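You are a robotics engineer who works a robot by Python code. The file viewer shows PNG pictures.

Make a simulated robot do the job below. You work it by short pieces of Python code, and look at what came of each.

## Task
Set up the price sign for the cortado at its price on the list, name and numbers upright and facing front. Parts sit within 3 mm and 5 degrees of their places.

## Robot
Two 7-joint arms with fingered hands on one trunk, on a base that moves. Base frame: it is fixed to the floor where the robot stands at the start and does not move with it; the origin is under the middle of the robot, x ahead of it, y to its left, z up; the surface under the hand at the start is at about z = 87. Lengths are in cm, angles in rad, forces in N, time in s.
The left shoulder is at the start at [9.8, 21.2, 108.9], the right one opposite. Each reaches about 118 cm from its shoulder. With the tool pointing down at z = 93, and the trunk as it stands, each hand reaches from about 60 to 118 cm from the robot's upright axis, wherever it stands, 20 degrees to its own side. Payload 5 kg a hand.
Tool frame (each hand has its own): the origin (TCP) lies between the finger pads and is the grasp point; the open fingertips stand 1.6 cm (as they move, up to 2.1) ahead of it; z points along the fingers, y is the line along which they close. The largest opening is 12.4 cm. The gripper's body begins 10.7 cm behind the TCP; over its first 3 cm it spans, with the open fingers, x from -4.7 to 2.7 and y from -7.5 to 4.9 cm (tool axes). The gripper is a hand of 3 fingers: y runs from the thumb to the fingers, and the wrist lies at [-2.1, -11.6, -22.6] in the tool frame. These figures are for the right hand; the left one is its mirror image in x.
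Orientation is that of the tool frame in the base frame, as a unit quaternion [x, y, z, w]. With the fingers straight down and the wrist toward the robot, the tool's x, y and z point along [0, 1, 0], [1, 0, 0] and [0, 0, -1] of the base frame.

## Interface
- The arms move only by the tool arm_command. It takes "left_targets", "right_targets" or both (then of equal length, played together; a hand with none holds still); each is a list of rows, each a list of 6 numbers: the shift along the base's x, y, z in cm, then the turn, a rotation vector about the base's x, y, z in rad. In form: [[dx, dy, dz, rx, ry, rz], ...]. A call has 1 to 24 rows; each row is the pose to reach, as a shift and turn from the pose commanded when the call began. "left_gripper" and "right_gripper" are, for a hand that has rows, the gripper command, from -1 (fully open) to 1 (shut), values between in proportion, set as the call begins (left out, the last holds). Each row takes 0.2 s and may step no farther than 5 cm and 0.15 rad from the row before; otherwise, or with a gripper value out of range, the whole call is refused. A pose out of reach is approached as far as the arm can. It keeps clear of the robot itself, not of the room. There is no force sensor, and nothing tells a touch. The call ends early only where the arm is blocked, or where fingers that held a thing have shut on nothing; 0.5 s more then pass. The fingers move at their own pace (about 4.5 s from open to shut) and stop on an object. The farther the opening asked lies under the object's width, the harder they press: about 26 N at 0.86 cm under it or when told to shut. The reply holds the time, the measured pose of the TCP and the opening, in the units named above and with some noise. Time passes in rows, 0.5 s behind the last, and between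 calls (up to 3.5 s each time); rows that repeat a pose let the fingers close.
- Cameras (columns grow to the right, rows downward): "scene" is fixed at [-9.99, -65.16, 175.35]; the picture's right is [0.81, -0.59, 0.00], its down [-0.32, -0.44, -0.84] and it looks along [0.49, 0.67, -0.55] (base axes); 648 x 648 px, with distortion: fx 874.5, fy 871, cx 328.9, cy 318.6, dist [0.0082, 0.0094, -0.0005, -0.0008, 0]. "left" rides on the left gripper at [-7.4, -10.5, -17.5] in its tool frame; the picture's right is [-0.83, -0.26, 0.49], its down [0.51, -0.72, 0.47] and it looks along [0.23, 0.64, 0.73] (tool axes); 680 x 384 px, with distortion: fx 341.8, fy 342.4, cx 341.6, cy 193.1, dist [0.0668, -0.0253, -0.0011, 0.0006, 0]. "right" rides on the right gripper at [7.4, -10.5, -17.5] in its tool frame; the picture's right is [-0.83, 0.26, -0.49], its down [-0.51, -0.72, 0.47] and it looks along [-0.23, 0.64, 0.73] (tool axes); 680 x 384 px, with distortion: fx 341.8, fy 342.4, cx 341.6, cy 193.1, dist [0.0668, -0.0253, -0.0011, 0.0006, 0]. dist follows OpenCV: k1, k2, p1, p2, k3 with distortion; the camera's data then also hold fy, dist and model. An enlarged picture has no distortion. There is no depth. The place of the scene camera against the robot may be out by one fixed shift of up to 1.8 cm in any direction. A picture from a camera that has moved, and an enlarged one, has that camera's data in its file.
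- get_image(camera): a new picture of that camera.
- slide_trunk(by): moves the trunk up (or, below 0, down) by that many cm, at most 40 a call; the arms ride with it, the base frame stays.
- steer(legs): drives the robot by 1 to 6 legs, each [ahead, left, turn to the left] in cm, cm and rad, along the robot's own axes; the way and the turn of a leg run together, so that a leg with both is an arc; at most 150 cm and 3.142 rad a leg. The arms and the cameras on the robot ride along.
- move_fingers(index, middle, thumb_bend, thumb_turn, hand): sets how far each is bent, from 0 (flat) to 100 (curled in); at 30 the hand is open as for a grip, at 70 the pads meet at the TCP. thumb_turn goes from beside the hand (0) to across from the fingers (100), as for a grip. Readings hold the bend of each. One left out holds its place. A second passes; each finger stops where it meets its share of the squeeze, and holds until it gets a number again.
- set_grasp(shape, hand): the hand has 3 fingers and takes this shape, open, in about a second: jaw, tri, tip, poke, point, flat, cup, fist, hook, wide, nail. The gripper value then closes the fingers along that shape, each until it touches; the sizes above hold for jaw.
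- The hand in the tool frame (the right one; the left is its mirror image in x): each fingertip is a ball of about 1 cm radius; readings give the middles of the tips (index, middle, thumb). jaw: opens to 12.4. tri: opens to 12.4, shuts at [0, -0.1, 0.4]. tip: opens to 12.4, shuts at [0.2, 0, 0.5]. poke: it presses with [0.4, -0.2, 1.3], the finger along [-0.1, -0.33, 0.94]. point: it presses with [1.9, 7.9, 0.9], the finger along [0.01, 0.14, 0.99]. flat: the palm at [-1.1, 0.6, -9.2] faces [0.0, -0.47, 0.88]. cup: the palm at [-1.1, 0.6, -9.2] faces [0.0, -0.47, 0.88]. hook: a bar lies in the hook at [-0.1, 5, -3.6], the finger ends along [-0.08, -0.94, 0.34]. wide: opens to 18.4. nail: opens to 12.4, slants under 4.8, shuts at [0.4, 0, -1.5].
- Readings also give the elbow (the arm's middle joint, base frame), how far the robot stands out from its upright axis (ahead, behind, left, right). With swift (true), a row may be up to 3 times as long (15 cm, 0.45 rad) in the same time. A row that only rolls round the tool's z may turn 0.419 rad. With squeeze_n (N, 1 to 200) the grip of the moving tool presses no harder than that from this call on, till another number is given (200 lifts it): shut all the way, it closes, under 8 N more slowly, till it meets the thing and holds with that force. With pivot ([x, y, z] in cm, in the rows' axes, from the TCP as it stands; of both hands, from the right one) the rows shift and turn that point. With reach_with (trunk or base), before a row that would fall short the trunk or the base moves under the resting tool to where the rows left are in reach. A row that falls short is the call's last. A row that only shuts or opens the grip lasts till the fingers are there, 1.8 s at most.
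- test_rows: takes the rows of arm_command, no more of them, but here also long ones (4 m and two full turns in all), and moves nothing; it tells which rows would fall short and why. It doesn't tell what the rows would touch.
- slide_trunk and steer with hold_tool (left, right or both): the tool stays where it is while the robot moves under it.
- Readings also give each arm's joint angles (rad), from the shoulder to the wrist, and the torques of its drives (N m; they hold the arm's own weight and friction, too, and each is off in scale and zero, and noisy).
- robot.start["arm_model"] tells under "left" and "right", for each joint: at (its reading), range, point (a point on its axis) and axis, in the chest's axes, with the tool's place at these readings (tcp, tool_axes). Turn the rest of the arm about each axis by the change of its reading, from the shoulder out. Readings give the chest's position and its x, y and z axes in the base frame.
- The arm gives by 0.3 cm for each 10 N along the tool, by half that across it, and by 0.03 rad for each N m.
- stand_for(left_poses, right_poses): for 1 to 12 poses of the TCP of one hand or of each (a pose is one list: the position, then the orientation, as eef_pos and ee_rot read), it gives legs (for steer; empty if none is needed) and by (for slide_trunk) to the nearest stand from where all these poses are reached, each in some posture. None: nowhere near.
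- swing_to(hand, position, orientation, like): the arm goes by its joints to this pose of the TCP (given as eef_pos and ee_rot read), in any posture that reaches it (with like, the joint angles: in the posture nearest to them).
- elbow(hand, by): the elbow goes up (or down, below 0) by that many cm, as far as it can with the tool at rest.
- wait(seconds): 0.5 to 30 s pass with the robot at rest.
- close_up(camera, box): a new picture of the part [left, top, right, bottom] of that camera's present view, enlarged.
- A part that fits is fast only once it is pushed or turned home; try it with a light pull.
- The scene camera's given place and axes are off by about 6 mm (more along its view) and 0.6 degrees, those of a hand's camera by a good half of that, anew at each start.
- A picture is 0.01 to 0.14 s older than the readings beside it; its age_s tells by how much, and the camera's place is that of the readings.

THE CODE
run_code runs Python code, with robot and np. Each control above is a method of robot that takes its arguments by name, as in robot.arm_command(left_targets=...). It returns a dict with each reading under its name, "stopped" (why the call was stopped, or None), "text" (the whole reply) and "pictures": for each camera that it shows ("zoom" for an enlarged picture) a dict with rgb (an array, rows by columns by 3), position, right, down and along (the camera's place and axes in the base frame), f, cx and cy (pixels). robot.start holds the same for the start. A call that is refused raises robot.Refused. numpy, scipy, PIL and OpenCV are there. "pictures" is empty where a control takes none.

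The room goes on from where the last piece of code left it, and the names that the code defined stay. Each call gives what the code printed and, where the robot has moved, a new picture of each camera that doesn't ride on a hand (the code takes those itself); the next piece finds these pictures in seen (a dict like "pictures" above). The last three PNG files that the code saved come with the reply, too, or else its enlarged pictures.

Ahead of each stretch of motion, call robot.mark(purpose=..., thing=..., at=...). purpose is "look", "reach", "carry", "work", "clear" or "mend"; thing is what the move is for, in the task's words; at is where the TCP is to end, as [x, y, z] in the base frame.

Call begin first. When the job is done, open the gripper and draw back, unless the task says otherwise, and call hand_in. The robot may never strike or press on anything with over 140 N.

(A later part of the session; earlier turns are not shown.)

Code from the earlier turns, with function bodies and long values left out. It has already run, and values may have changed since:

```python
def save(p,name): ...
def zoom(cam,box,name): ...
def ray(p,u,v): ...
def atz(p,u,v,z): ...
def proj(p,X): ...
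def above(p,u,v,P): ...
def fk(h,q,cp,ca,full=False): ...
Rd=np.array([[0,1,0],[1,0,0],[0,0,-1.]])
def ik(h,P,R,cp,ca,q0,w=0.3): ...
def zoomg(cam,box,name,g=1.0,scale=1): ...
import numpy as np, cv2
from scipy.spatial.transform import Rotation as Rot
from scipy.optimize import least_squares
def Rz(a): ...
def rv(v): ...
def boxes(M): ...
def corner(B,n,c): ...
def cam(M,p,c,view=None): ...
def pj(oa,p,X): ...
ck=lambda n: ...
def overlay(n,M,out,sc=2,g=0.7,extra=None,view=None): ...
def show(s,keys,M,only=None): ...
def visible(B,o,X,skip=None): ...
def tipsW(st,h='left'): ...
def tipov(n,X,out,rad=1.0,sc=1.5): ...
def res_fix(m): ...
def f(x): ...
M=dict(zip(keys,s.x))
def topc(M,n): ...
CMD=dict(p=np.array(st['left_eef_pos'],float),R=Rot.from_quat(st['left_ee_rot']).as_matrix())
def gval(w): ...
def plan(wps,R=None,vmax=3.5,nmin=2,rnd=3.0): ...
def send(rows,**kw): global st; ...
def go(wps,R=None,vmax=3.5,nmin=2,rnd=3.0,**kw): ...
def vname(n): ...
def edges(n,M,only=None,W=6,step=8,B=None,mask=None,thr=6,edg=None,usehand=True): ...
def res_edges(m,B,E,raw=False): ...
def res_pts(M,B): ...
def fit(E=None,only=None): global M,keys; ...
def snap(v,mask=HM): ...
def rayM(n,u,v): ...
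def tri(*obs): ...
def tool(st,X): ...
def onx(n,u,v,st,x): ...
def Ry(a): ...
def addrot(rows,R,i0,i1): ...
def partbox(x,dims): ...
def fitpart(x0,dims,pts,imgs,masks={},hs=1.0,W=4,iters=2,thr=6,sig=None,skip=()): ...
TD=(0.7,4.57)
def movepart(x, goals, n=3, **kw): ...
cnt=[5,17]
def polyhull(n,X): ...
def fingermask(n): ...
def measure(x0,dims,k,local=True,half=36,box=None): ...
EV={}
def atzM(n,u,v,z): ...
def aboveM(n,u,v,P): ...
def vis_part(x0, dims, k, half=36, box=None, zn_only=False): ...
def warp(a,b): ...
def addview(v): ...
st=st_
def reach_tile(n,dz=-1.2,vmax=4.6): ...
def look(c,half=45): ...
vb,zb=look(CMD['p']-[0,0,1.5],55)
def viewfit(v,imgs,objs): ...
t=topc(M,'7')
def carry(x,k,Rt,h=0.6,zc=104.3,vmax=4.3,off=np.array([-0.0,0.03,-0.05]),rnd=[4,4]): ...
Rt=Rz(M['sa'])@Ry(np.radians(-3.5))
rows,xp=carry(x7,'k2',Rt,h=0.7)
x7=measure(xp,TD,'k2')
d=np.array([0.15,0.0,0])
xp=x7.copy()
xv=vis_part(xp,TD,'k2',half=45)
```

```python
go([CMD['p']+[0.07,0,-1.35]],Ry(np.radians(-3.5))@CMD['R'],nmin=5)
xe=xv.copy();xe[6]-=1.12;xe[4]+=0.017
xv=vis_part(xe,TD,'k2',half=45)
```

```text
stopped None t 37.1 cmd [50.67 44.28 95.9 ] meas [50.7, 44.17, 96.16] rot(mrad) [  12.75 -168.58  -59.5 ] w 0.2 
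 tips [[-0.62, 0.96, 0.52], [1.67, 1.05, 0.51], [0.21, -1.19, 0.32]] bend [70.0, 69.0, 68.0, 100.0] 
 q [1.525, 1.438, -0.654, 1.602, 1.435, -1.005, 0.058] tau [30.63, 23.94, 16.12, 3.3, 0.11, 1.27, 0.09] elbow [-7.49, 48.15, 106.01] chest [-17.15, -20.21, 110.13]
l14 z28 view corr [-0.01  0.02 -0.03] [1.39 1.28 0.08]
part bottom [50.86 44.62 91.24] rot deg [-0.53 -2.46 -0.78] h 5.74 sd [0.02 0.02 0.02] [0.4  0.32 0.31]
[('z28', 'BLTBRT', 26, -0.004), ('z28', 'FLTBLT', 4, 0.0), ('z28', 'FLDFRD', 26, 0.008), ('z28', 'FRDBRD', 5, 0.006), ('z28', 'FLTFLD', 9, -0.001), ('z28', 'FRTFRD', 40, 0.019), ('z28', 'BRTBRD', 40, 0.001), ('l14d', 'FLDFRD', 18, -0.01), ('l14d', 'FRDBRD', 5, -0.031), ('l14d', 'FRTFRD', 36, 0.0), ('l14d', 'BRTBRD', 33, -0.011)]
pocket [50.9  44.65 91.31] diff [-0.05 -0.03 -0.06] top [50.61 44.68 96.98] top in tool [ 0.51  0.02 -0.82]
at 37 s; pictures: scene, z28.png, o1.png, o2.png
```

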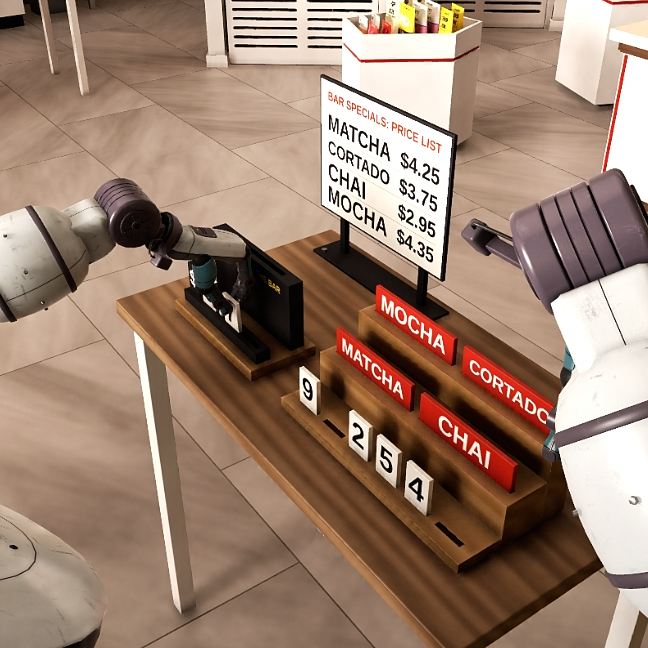

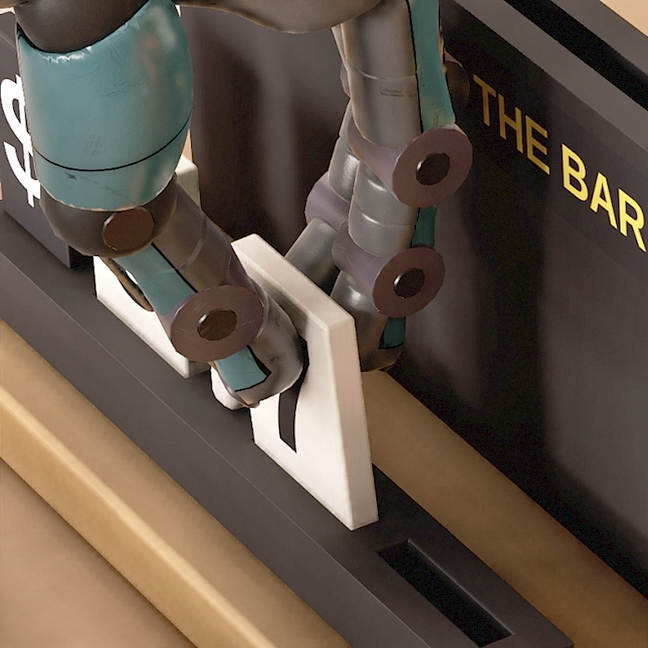

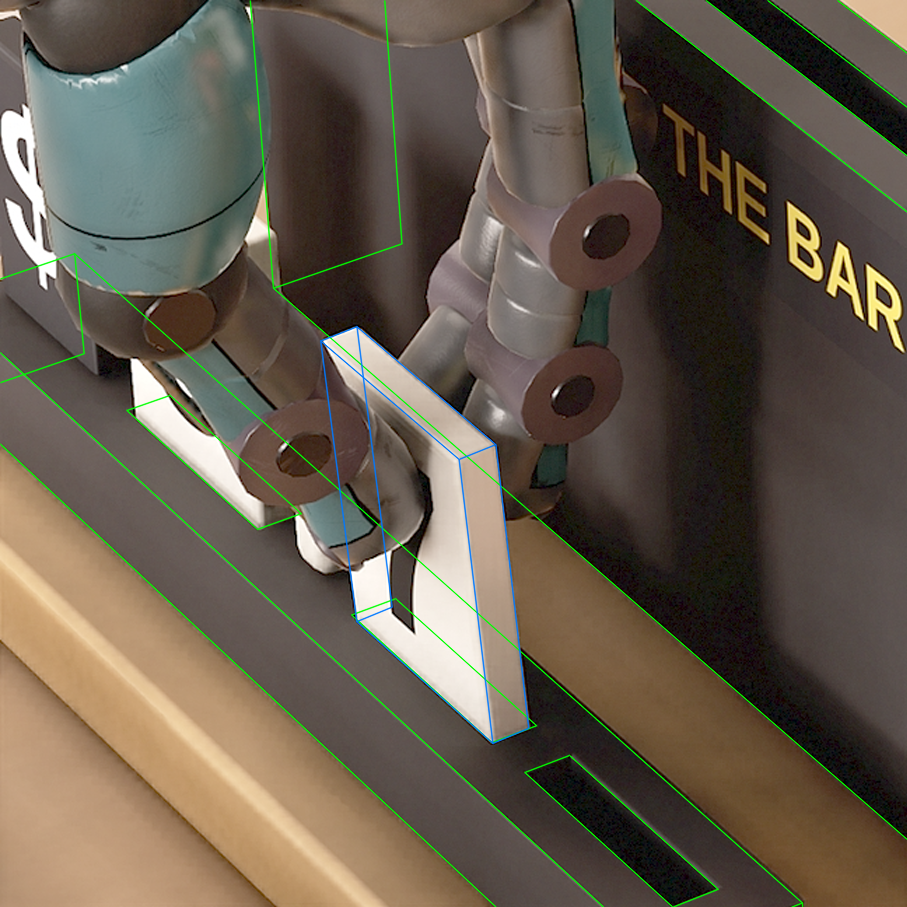

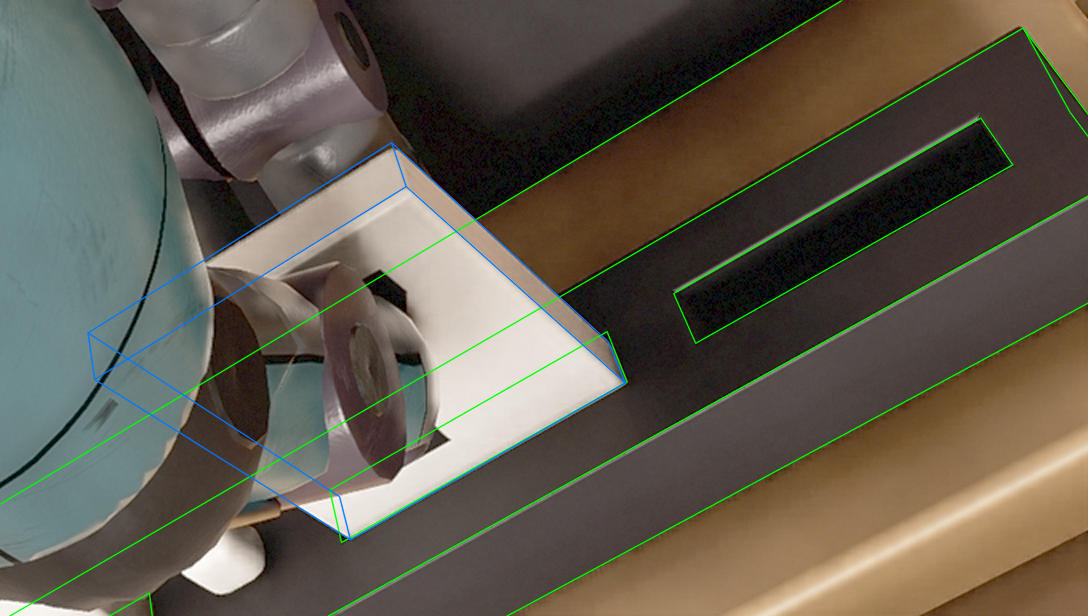

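```python
robot.mark(purpose='clear',thing='number tile 7',at=[50.5,43.6,101.0])
st=robot.move_fingers(index=66,middle=66.5,thumb_bend=62,hand='left');print(st['left_fingertips'],st['left_bend'],st['left_eef_pos'],st['stopped'])
go([CMD['p']+[0,0,3.5],[50.5,43.6,101.2]],vmax=2.2)
zoomg('scene',[172,250,284,362],'z29',.55);cnt[1]=30
def seated(k,zn,dims=TD,h=5.65,mask=None):
    t=topc(M,k);x=fitpart([t[0],t[1],t[2],0,0,M['sa'],h],dims,[],[zn],masks={zn:mask},W=6,iters=3,sig=[.05,.05,.05,.03,.03,.02,.3]);print(k,'top',x[:3]+rv(x[3:6])[:,2]*x[6]);return x
a=seated('k1','z29',mask=fingermask('z29'));b=seated('k2','z29',mask=fingermask('z29'))
```

```text
[[-0.71, 1.47, 0.5], [1.66, 1.44, 0.63], [0.65, -2.08, 0.18]] [67.0, 66.0, 62.0, 100.0] [50.85, 44.13, 95.91] None
stopped None t 39.8 cmd [ 50.5  43.6 101.2] meas [50.48, 43.77, 101.42] rot(mrad) [   8.5  -172.81  -59.49] w 2.59 
 tips [[-0.79, 1.61, 0.5], [1.52, 1.64, 0.49], [0.54, -2.14, 0.31]] bend [66.0, 66.0, 63.0, 100.0] 
 q [1.634, 1.412, -0.648, 1.595, 1.426, -1.121, 0.061] tau [32.61, 21.41, 17.21, 4.03, -0.01, 1.37, 0.15] elbow [-6.32, 47.91, 106.54] chest [-17.1, -20.17, 110.15]
part bottom [51.03 52.59 91.26] rot deg [-0.08  0.37 -0.44] h 5.65 sd [0.03 0.04 0.04] [0.96 0.67 0.32]
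[('z29', 'FLDFRD', 19, -0.046), ('z29', 'FRDBRD', 4, 0.001), ('z29', 'FLTFLD', 17, 0.007), ('z29', 'FRTFRD', 25, 0.015), ('z29', 'BRTBRD', 23, 0.0)]
k1 top [51.07 52.6  96.91]
part bottom [50.9  44.6  91.25] rot deg [-0.73  0.79 -0.53] h 5.73 sd [0.03 0.04 0.03] [0.34 0.35 0.31]
[('z29', 'FLTFRT', 20, 0.021), ('z29', 'BLTBRT', 20, -0.016), ('z29', 'FLTBLT', 4, -0.004), ('z29', 'FRTBRT', 4, 0.0), ('z29', 'FLDFRD', 20, -0.052), ('z29', 'FRDBRD', 4, 0.001), ('z29', 'FLTFLD', 33, 0.001), ('z29', 'FRTFRD', 33, 0.014), ('z29', 'BRTBRD', 33, -0.007)]
k2 top [50.98 44.68 96.99]
at 40 s; pictures: scene, z29.png
```

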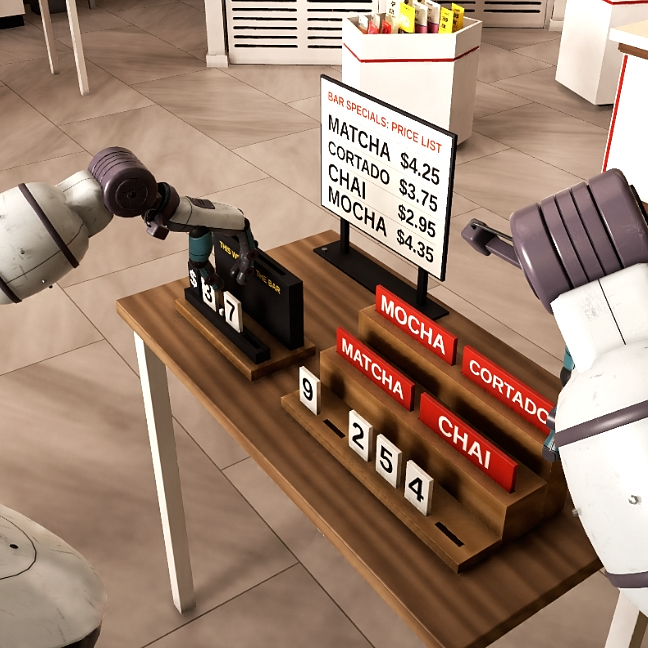

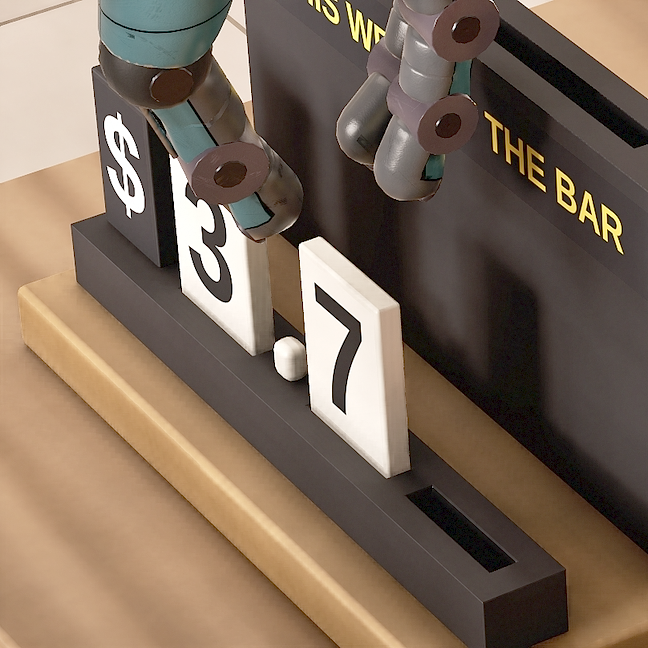

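```python
Rg=Rz(-0.045)@Ry(np.radians(-2.3))@Rd
reach_tile('5',dz=-1.1,vmax=4.2)
v,zn=look(CMD['p'],55)
```

```text
every row is in reach
left fingertips at the last pose, as now bent (base frame): [[51.9, 1.4, 93.6], [52.0, 3.7, 93.6], [48.2, 3.0, 93.7]]
[[-0.14  5.44  8.25]
 [-0.16  2.03  7.98]
 [-0.1   0.    6.11]
 [-0.    0.    3.59]
 [ 0.    0.    1.66]
 [ 0.    0.    0.43]
 [ 0.    0.    0.  ]]
stopped None t 43.9 cmd [50.25  2.29 94.06] meas [50.25, 2.22, 94.06] rot(mrad) [ -1.41 -43.86 -49.52] w 2.08 
 tips [[-0.79, 2.04, 0.46], [1.49, 2.19, 0.49], [-0.03, -2.17, 0.35]] bend [63.0, 63.0, 64.0, 100.0] 
 q [1.773, 0.916, -0.871, 2.049, 0.941, -1.566, 0.85] tau [46.73, 7.82, 15.18, 3.82, -1.05, 1.07, 0.06] elbow [13.72, 37.31, 97.98] chest [-17.11, -20.17, 110.1]
l15 z30
at 44 s; pictures: scene, l15d.png, z30.png
```

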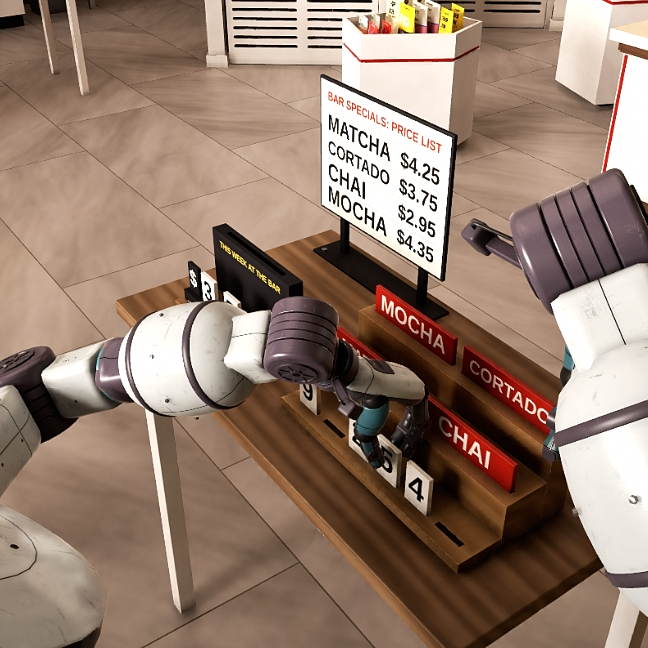

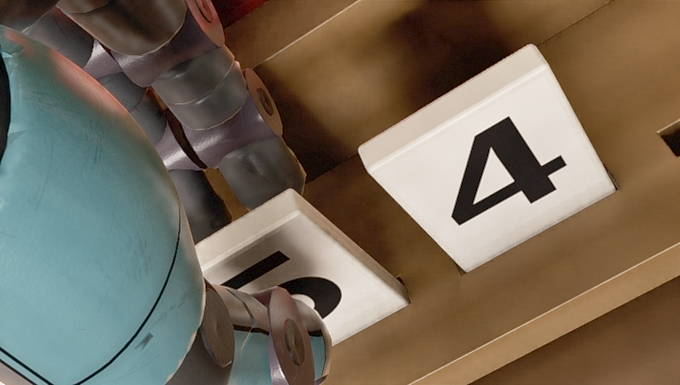

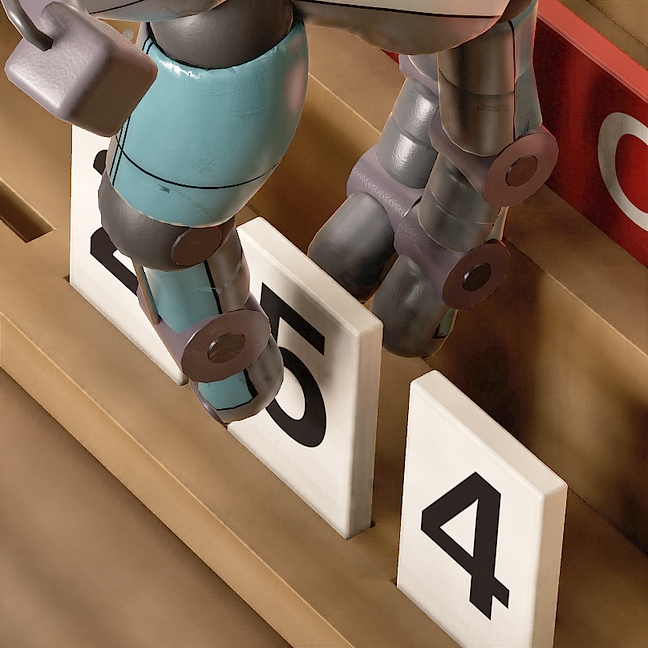

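```python
send([[0]*6],left_gripper=1,squeeze_n=22)
robot.mark(purpose='carry',thing='number tile 5',at=(topc(M,'k3')+[0,-.3,4.6]).tolist())
go([CMD['p']+[0,0,2.2]],nmin=5)
vb,zb=look(CMD['p']-[0,0,1.5],55)
GONE=['3','7','5']
zoomg('left',[300,60,680,384],vb+'c');viewfit(vb,[vb+'c',vb+'d'],['t1','t2','t3','chai','cort','4'])
Rm=Rot.from_quat(st['left_ee_rot']).as_matrix();b=Rm@[.4,-.2,6.25]+st['left_eef_pos']
x5=fitpart(np.r_[b,0,0,-.005,7.33],TD,[],[zb,vb+'d'],masks={zb:fingermask(zb)},W=12,iters=3,sig=[.3,.3,.3,.05,.05,.05,.05])
print(tool(st,x5[:3]),np.degrees(Rot.from_matrix(rv(x5[3:6])@(CMD['R']@Rd.T).T).as_rotvec()))
ex={'P':partbox(x5,TD)};overlay(zb,M,'o1.png',sc=1.4,extra=ex);overlay(vb+'d',M,'o2.png',extra=ex,view=vb,sc=1.6)
```

```text
stopped None t 45.4 cmd [50.25  2.29 94.06] meas [50.24, 2.2, 94.05] rot(mrad) [  1.41 -43.86 -49.52] w 0.34 
 tips [[-0.83, 1.24, 0.45], [1.58, 1.22, 0.56], [0.02, -0.97, 0.28]] bend [69.0, 68.0, 70.0, 100.0] 
 q [1.773, 0.916, -0.871, 2.049, 0.941, -1.566, 0.85] tau [46.72, 9.18, 15.51, 4.06, -1.1, 1.19, 0.14] elbow [13.72, 37.31, 97.98] chest [-17.11, -20.18, 110.1]
stopped None t 46.7 cmd [50.25  2.29 96.26] meas [50.37, 2.23, 96.15] rot(mrad) [  1.41 -43.86 -49.52] w 0.35 
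 tips [[-0.83, 1.24, 0.45], [1.58, 1.22, 0.56], [0.02, -0.97, 0.28]] bend [69.0, 69.0, 70.0, 100.0] 
 q [1.803, 0.904, -0.855, 2.035, 0.965, -1.595, 0.838] tau [48.16, 7.32, 14.95, 3.65, -1.1, 1.03, 0.19] elbow [14.49, 37.44, 98.89] chest [-17.1, -20.18, 110.1]
l16 z31
l16 view corr [ 0.08  0.09 -0.07] [ 1.94 -0.    0.07]
part bottom [50.51  2.62 89.85] rot deg [-1.56  1.7  -0.15] h 7.34 sd [0.02 0.02 0.04] [0.28 0.35 0.34]
[('z31', 'FLTFRT', 18, -0.062), ('z31', 'BLTBRT', 30, 0.012), ('z31', 'FRTBRT', 5, 0.001), ('z31', 'FLDFRD', 32, -0.0), ('z31', 'FRDBRD', 5, 0.001), ('z31', 'FLTFLD', 15, 0.005), ('z31', 'FRTFRD', 49, 0.005), ('z31', 'BRTBRD', 49, -0.012), ('l16d', 'FLDFRD', 18, -0.007), ('l16d', 'FRDBRD', 4, 0.033), ('l16d', 'FRTFRD', 32, -0.001), ('l16d', 'BRTBRD', 29, 0.006)]
[ 0.38 -0.16  6.3 ] [-1.46  4.04  2.39]
at 47 s; pictures: scene, l16c.png, o1.png, o2.png
```

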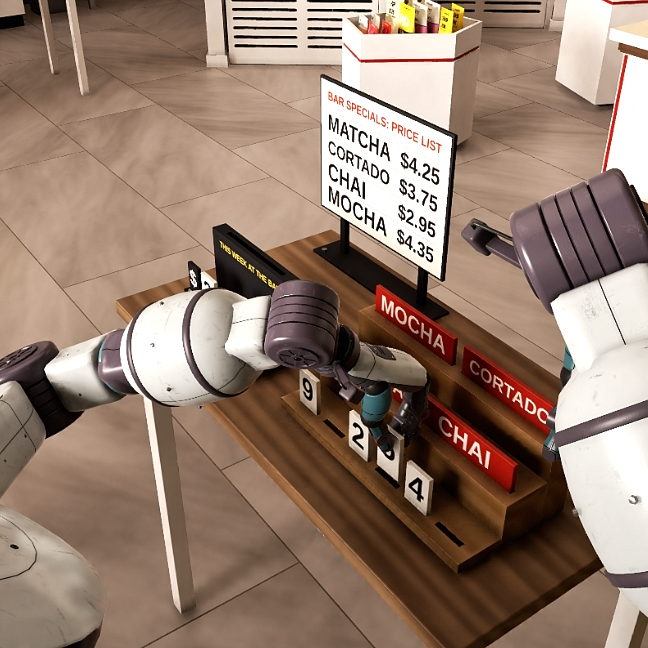

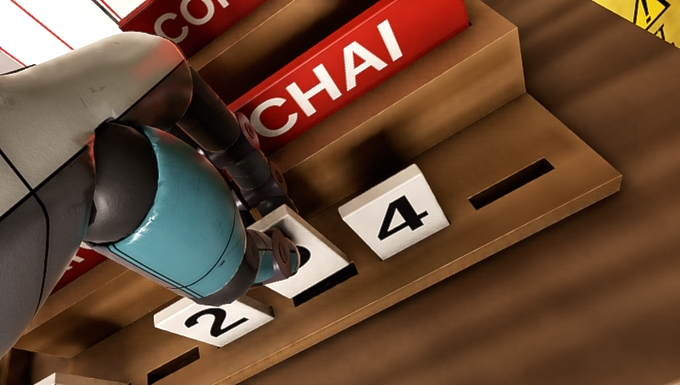

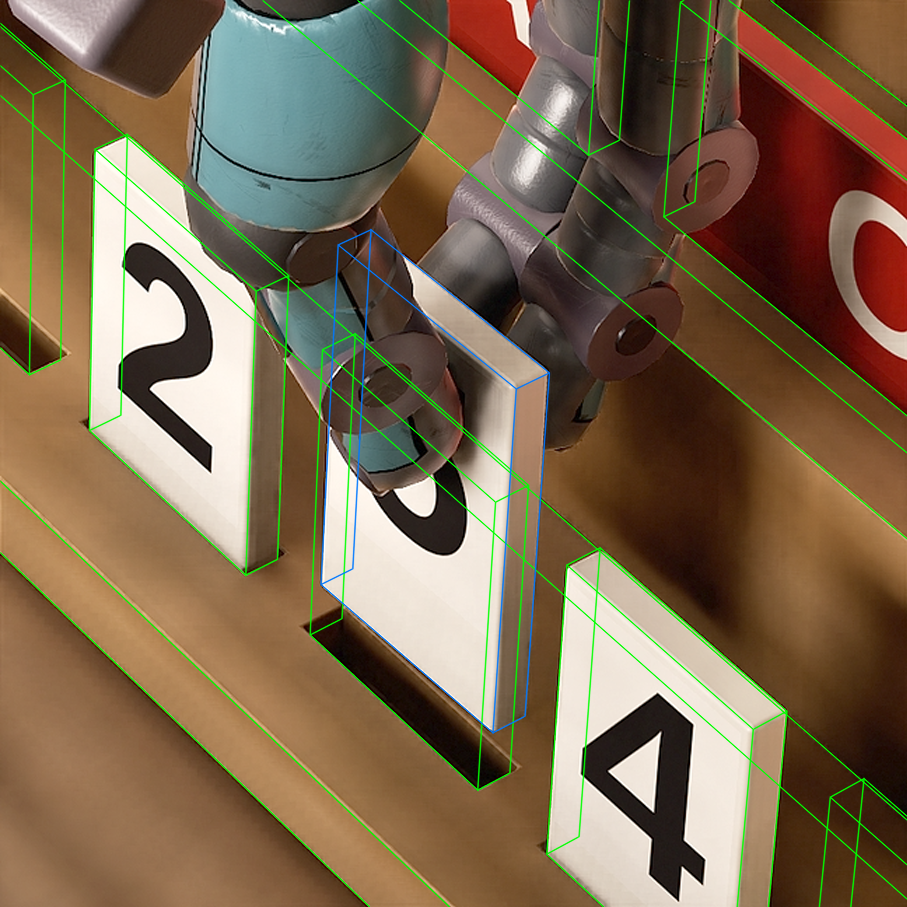

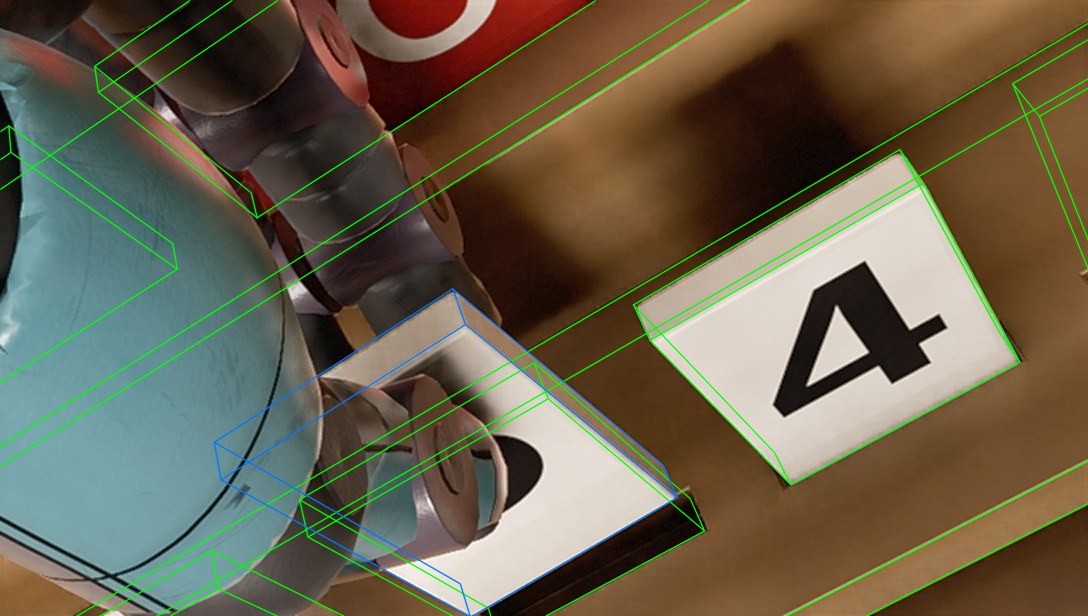

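```python
Rt=Rz(M['sa'])@Ry(np.radians(-3.0))
x5c=x5.copy();x5c[3]=np.radians(-1.1)
rows,xp=carry(x5c,'k3',Rt,h=0.65,vmax=3.8,off=np.array([-0.08,0.03,-0.15]))
send(rows)
```

```text
[[ 0.    0.    0.38]
 [ 0.    0.    1.45]
 [ 0.    0.    3.14]
 [-0.    0.13  5.36]
 [-0.    1.61  7.5 ]
 [-0.    4.57  8.04]] [[ 0.   -3.63  5.92]
 [ 0.   -1.14  5.06]
 [ 0.   -0.11  3.14]
 [ 0.    0.    1.45]
 [ 0.    0.    0.38]
 [ 0.    0.    0.  ]]
every row is in reach
left fingertips at the last pose, as now bent (base frame): [[51.6, 37.5, 98.1], [51.7, 39.9, 98.1], [49.4, 38.4, 98.0]]
stopped None t 50.9 cmd [50.24 38.32 98.37] meas [50.16, 38.58, 98.38] rot(mrad) [  25.49 -124.62  -56.65] w 0.35 
 tips [[-0.83, 1.24, 0.45], [1.58, 1.22, 0.56], [0.02, -0.97, 0.28]] bend [69.0, 69.0, 70.0, 100.0] 
 q [1.6, 1.389, -0.656, 1.703, 1.339, -1.152, 0.192] tau [34.33, 22.36, 17.01, 3.44, -0.12, 1.36, 0.17] elbow [-5.2, 47.73, 105.4] chest [-17.1, -20.17, 110.11]
at 51 s; pictures: scene
```

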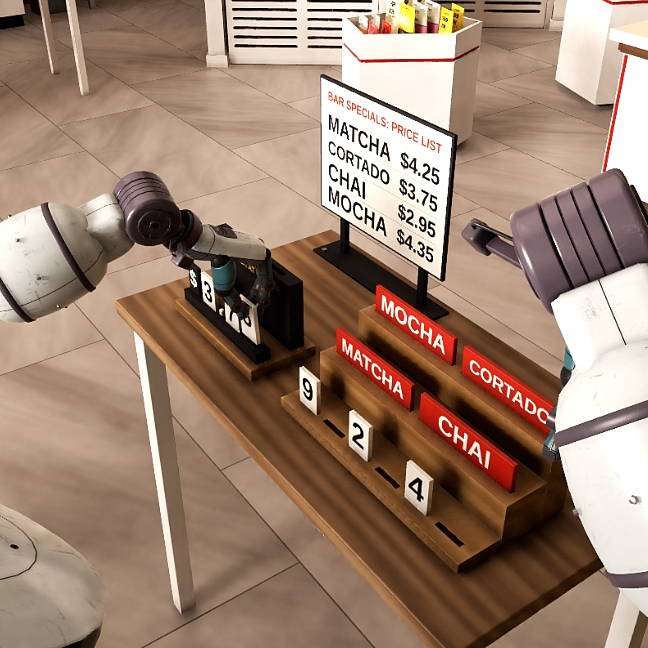

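```python
x5=measure(xp,TD,'k3')
```

```text
l17 z32 view corr [ 0.07  0.   -0.04] [ 3.05  0.27 -0.5 ]
part bottom [50.84 38.93 92.02] rot deg [-0.24 -3.06 -0.21] h 7.39 sd [0.02 0.02 0.02] [0.3  0.24 0.3 ]
[('z32', 'BLTBRT', 34, -0.004), ('z32', 'FLTBLT', 5, 0.011), ('z32', 'FLDFRD', 34, -0.0), ('z32', 'FRDBRD', 7, 0.0), ('z32', 'FLTFLD', 24, 0.005), ('z32', 'FRTFRD', 67, 0.013), ('z32', 'BRTBRD', 66, 0.006), ('l17d', 'FLDFRD', 23, -0.018), ('l17d', 'FRDBRD', 5, 0.005), ('l17d', 'FRTFRD', 41, 0.005), ('l17d', 'BRTBRD', 36, -0.005)]
pocket [50.82 38.86 91.31] diff [0.02 0.08 0.71] top in tool [ 0.43  0.38 -0.96]
at 51 s; pictures: z32.png, o1.png, o2.png
```

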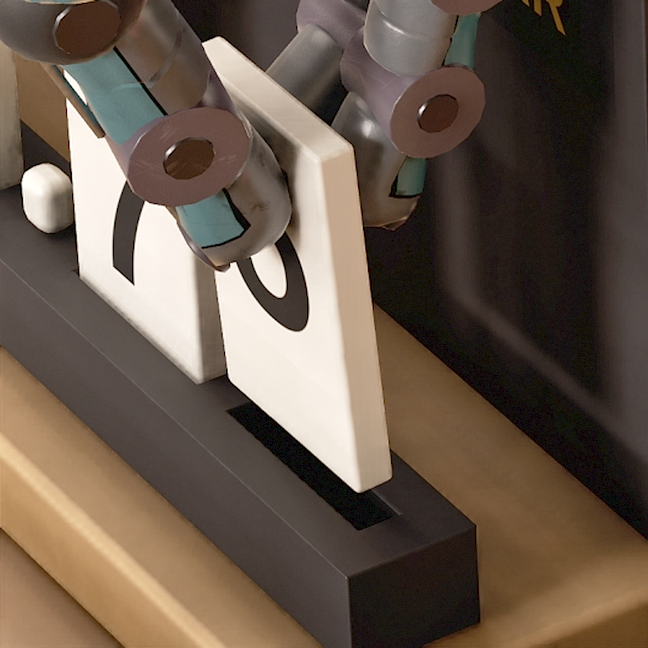

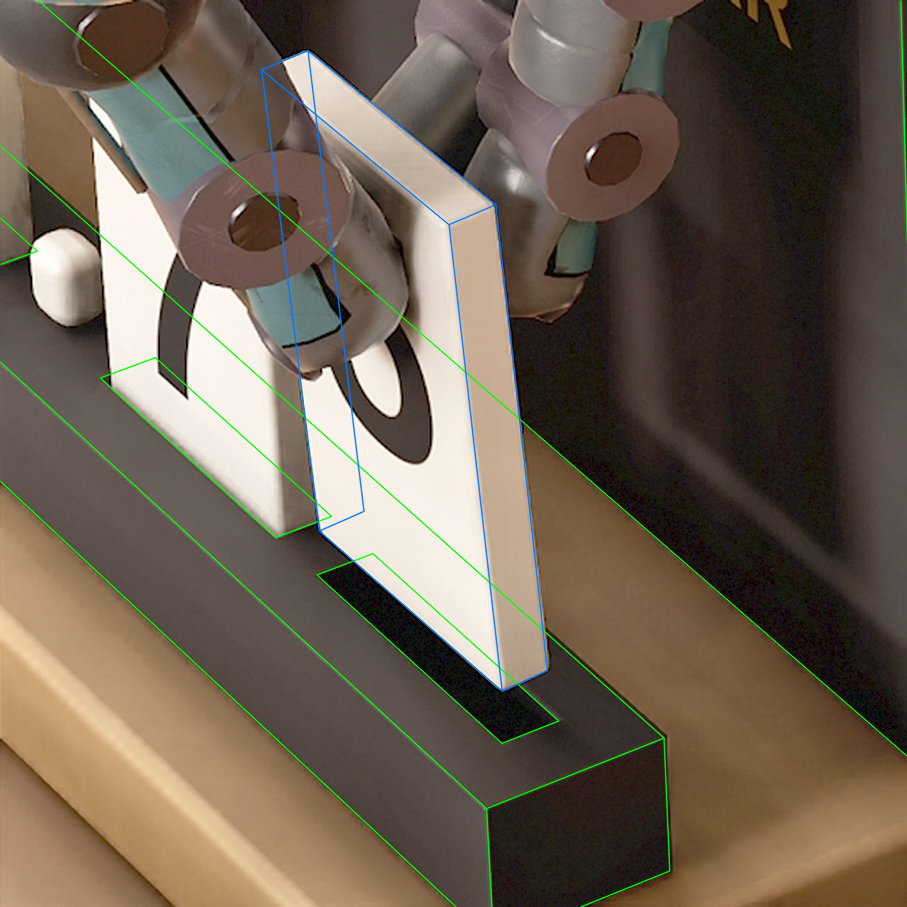

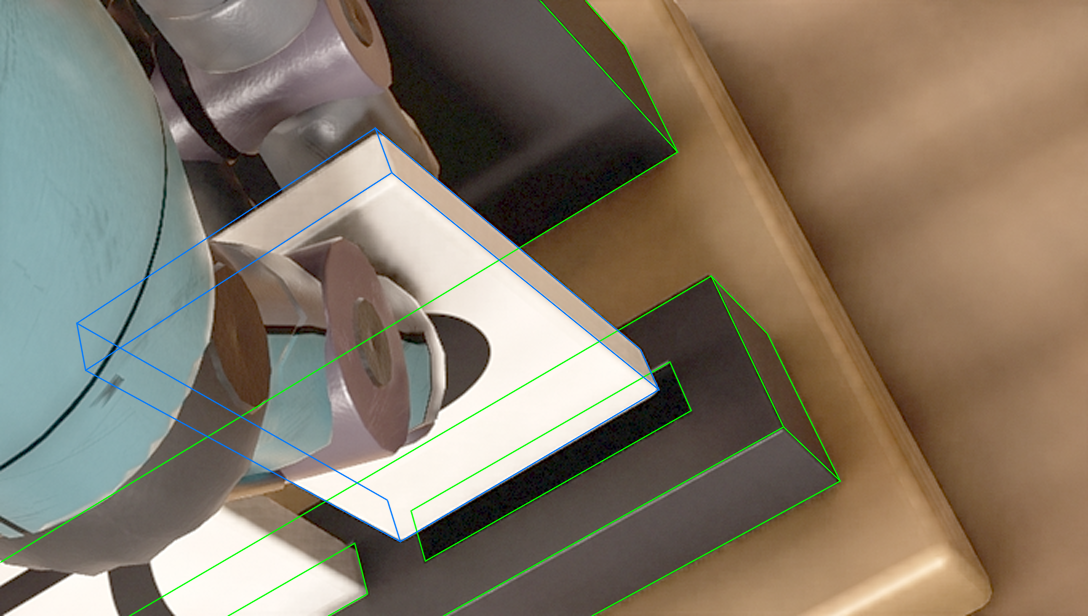

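```python
robot.mark(purpose='work',thing='number tile 5',at=(CMD['p']+[.15,0,-2.6]).tolist())
d=np.array([-0.02,-0.07,0]);w=[0,0,-0.007]
send([np.r_[d*.6+[0,0,-.2],np.array(w)*.6],np.r_[d+[0,0,-.48],w],np.r_[d+[0,0,-.75],w],np.r_[d+[0.01,0,-1.05],w],np.r_[d+[0.04,0,-1.35],w]])
xp=x5.copy();xp[:3]+=d+[.04,0,-1.35]
xv=vis_part(xp,TD,'k3',half=45)
```

```text
stopped None t 52.2 cmd [50.26 38.25 97.02] meas [50.36, 38.29, 97.05] rot(mrad) [  21.23 -123.11  -66.51] w 0.36 
 tips [[-0.93, 1.25, 0.44], [1.52, 1.18, 0.5], [0.02, -0.97, 0.28]] bend [69.0, 69.0, 70.0, 100.0] 
 q [1.578, 1.393, -0.661, 1.707, 1.339, -1.126, 0.188] tau [33.65, 22.22, 17.43, 4.44, -0.09, 1.54, 0.2] elbow [-5.57, 47.84, 104.98] chest [-17.11, -20.17, 110.11]
l18 z33 view corr [ 0.15 -0.03 -0.09] [ 2.63  0.01 -2.43]
part bottom [50.86 38.84 91.12] rot deg [ 1.03 -2.58 -0.69] h 6.96 sd [0.03 0.02 0.05] [0.35 0.33 0.29]
[('z33', 'BLTBRT', 28, 0.005), ('z33', 'FLTBLT', 4, -0.002), ('z33', 'FLDFRD', 27, 0.006), ('z33', 'FLTFLD', 15, -0.002), ('z33', 'FRTFRD', 48, 0.003), ('z33', 'BRTBRD', 49, -0.006), ('l18d', 'FLDFRD', 20, -0.017), ('l18d', 'FRDBRD', 5, 0.012), ('l18d', 'FRTFRD', 39, 0.005), ('l18d', 'BRTBRD', 35, -0.001)]
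pocket [50.82 38.86 91.31] diff [ 0.04 -0.02 -0.19] top [50.55 38.71 98.07] top in tool [ 0.46  0.28 -0.98]
at 52 s; pictures: scene, z33.png, o1.png, o2.png
```

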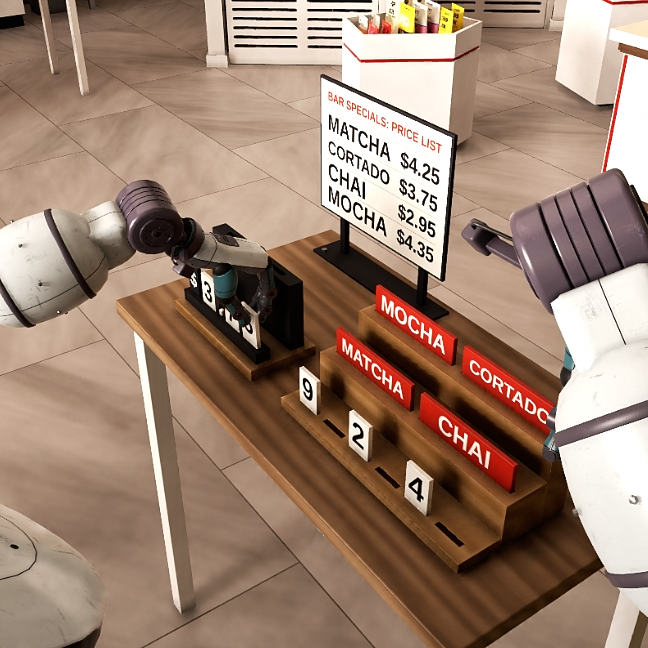

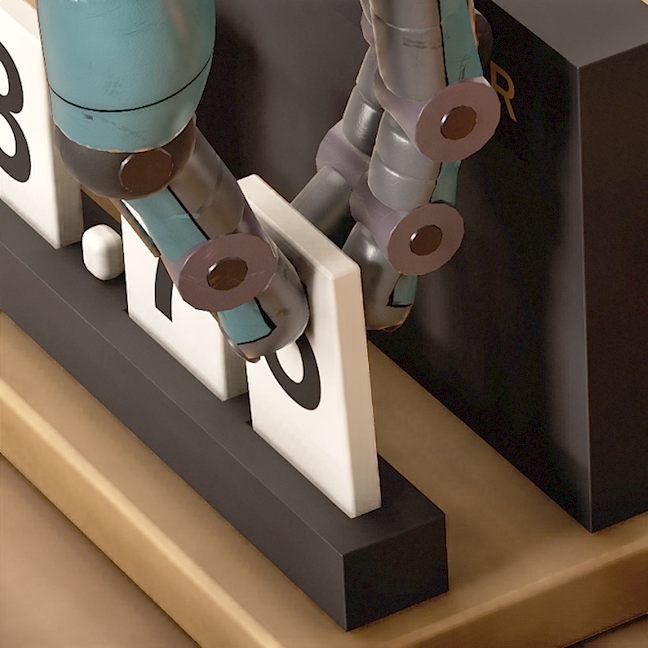

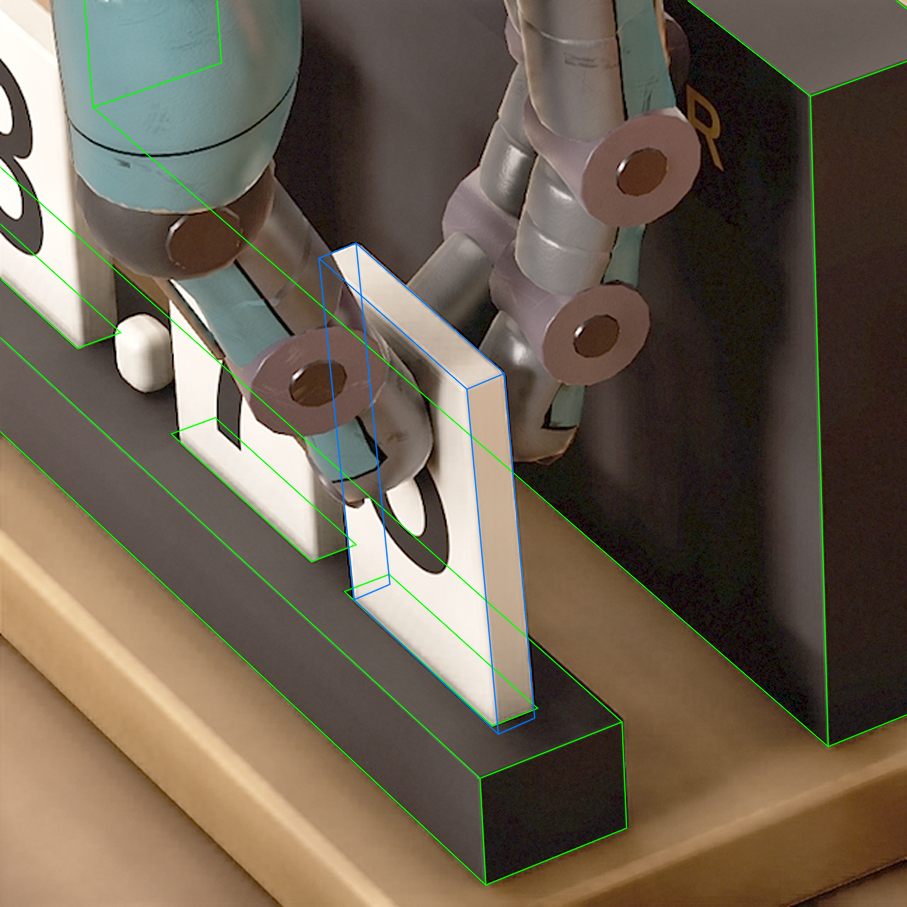

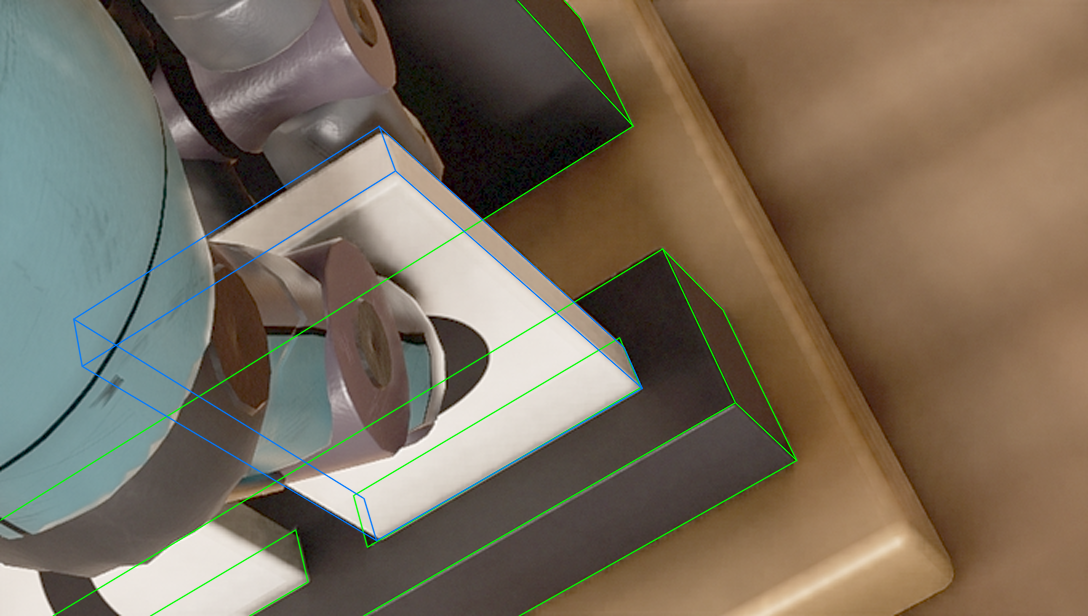

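```python
go([CMD['p']+[0.09,0.05,-1.38]],Ry(np.radians(-3.0))@CMD['R'],nmin=5)
k=topc(M,'k3');xe=np.r_[k,0,np.radians(-2.2),M['sa'],5.67]
xv=vis_part(xe,TD,'k3',half=45)
```

```text
stopped None t 53.5 cmd [50.35 38.3  95.64] meas [50.46, 38.48, 96.01] rot(mrad) [  19.83 -178.43  -65.14] w 0.34 
 tips [[-0.9, 1.25, 0.42], [1.52, 1.18, 0.5], [0.02, -0.97, 0.28]] bend [69.0, 69.0, 70.0, 100.0] 
 q [1.522, 1.435, -0.667, 1.735, 1.34, -1.009, 0.206] tau [27.72, 20.97, 14.59, 3.81, 0.15, 1.16, 0.22] elbow [-7.52, 48.11, 105.36] chest [-17.27, -20.19, 110.15]
l19 z34 view corr [ 0.05  0.05 -0.03] [ 2.18  0.13 -0.59]
part bottom [50.78 38.82 91.24] rot deg [-0.2  -1.98 -0.82] h 5.73 sd [0.02 0.02 0.03] [0.39 0.35 0.33]
[('z34', 'BLTBRT', 27, -0.006), ('z34', 'FLTBLT', 5, 0.005), ('z34', 'FLDFRD', 27, -0.006), ('z34', 'FRDBRD', 5, 0.023), ('z34', 'FLTFLD', 7, 0.006), ('z34', 'FRTFRD', 41, 0.017), ('z34', 'BRTBRD', 41, 0.011), ('l19d', 'FLDFRD', 17, -0.027), ('l19d', 'FRDBRD', 5, -0.006), ('l19d', 'FRTFRD', 35, 0.005), ('l19d', 'BRTBRD', 30, -0.005)]
pocket [50.82 38.86 91.31] diff [-0.04 -0.04 -0.07] top [50.58 38.84 96.97] top in tool [ 0.39  0.26 -0.91]
at 54 s; pictures: scene, z34.png, o1.png, o2.png
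```

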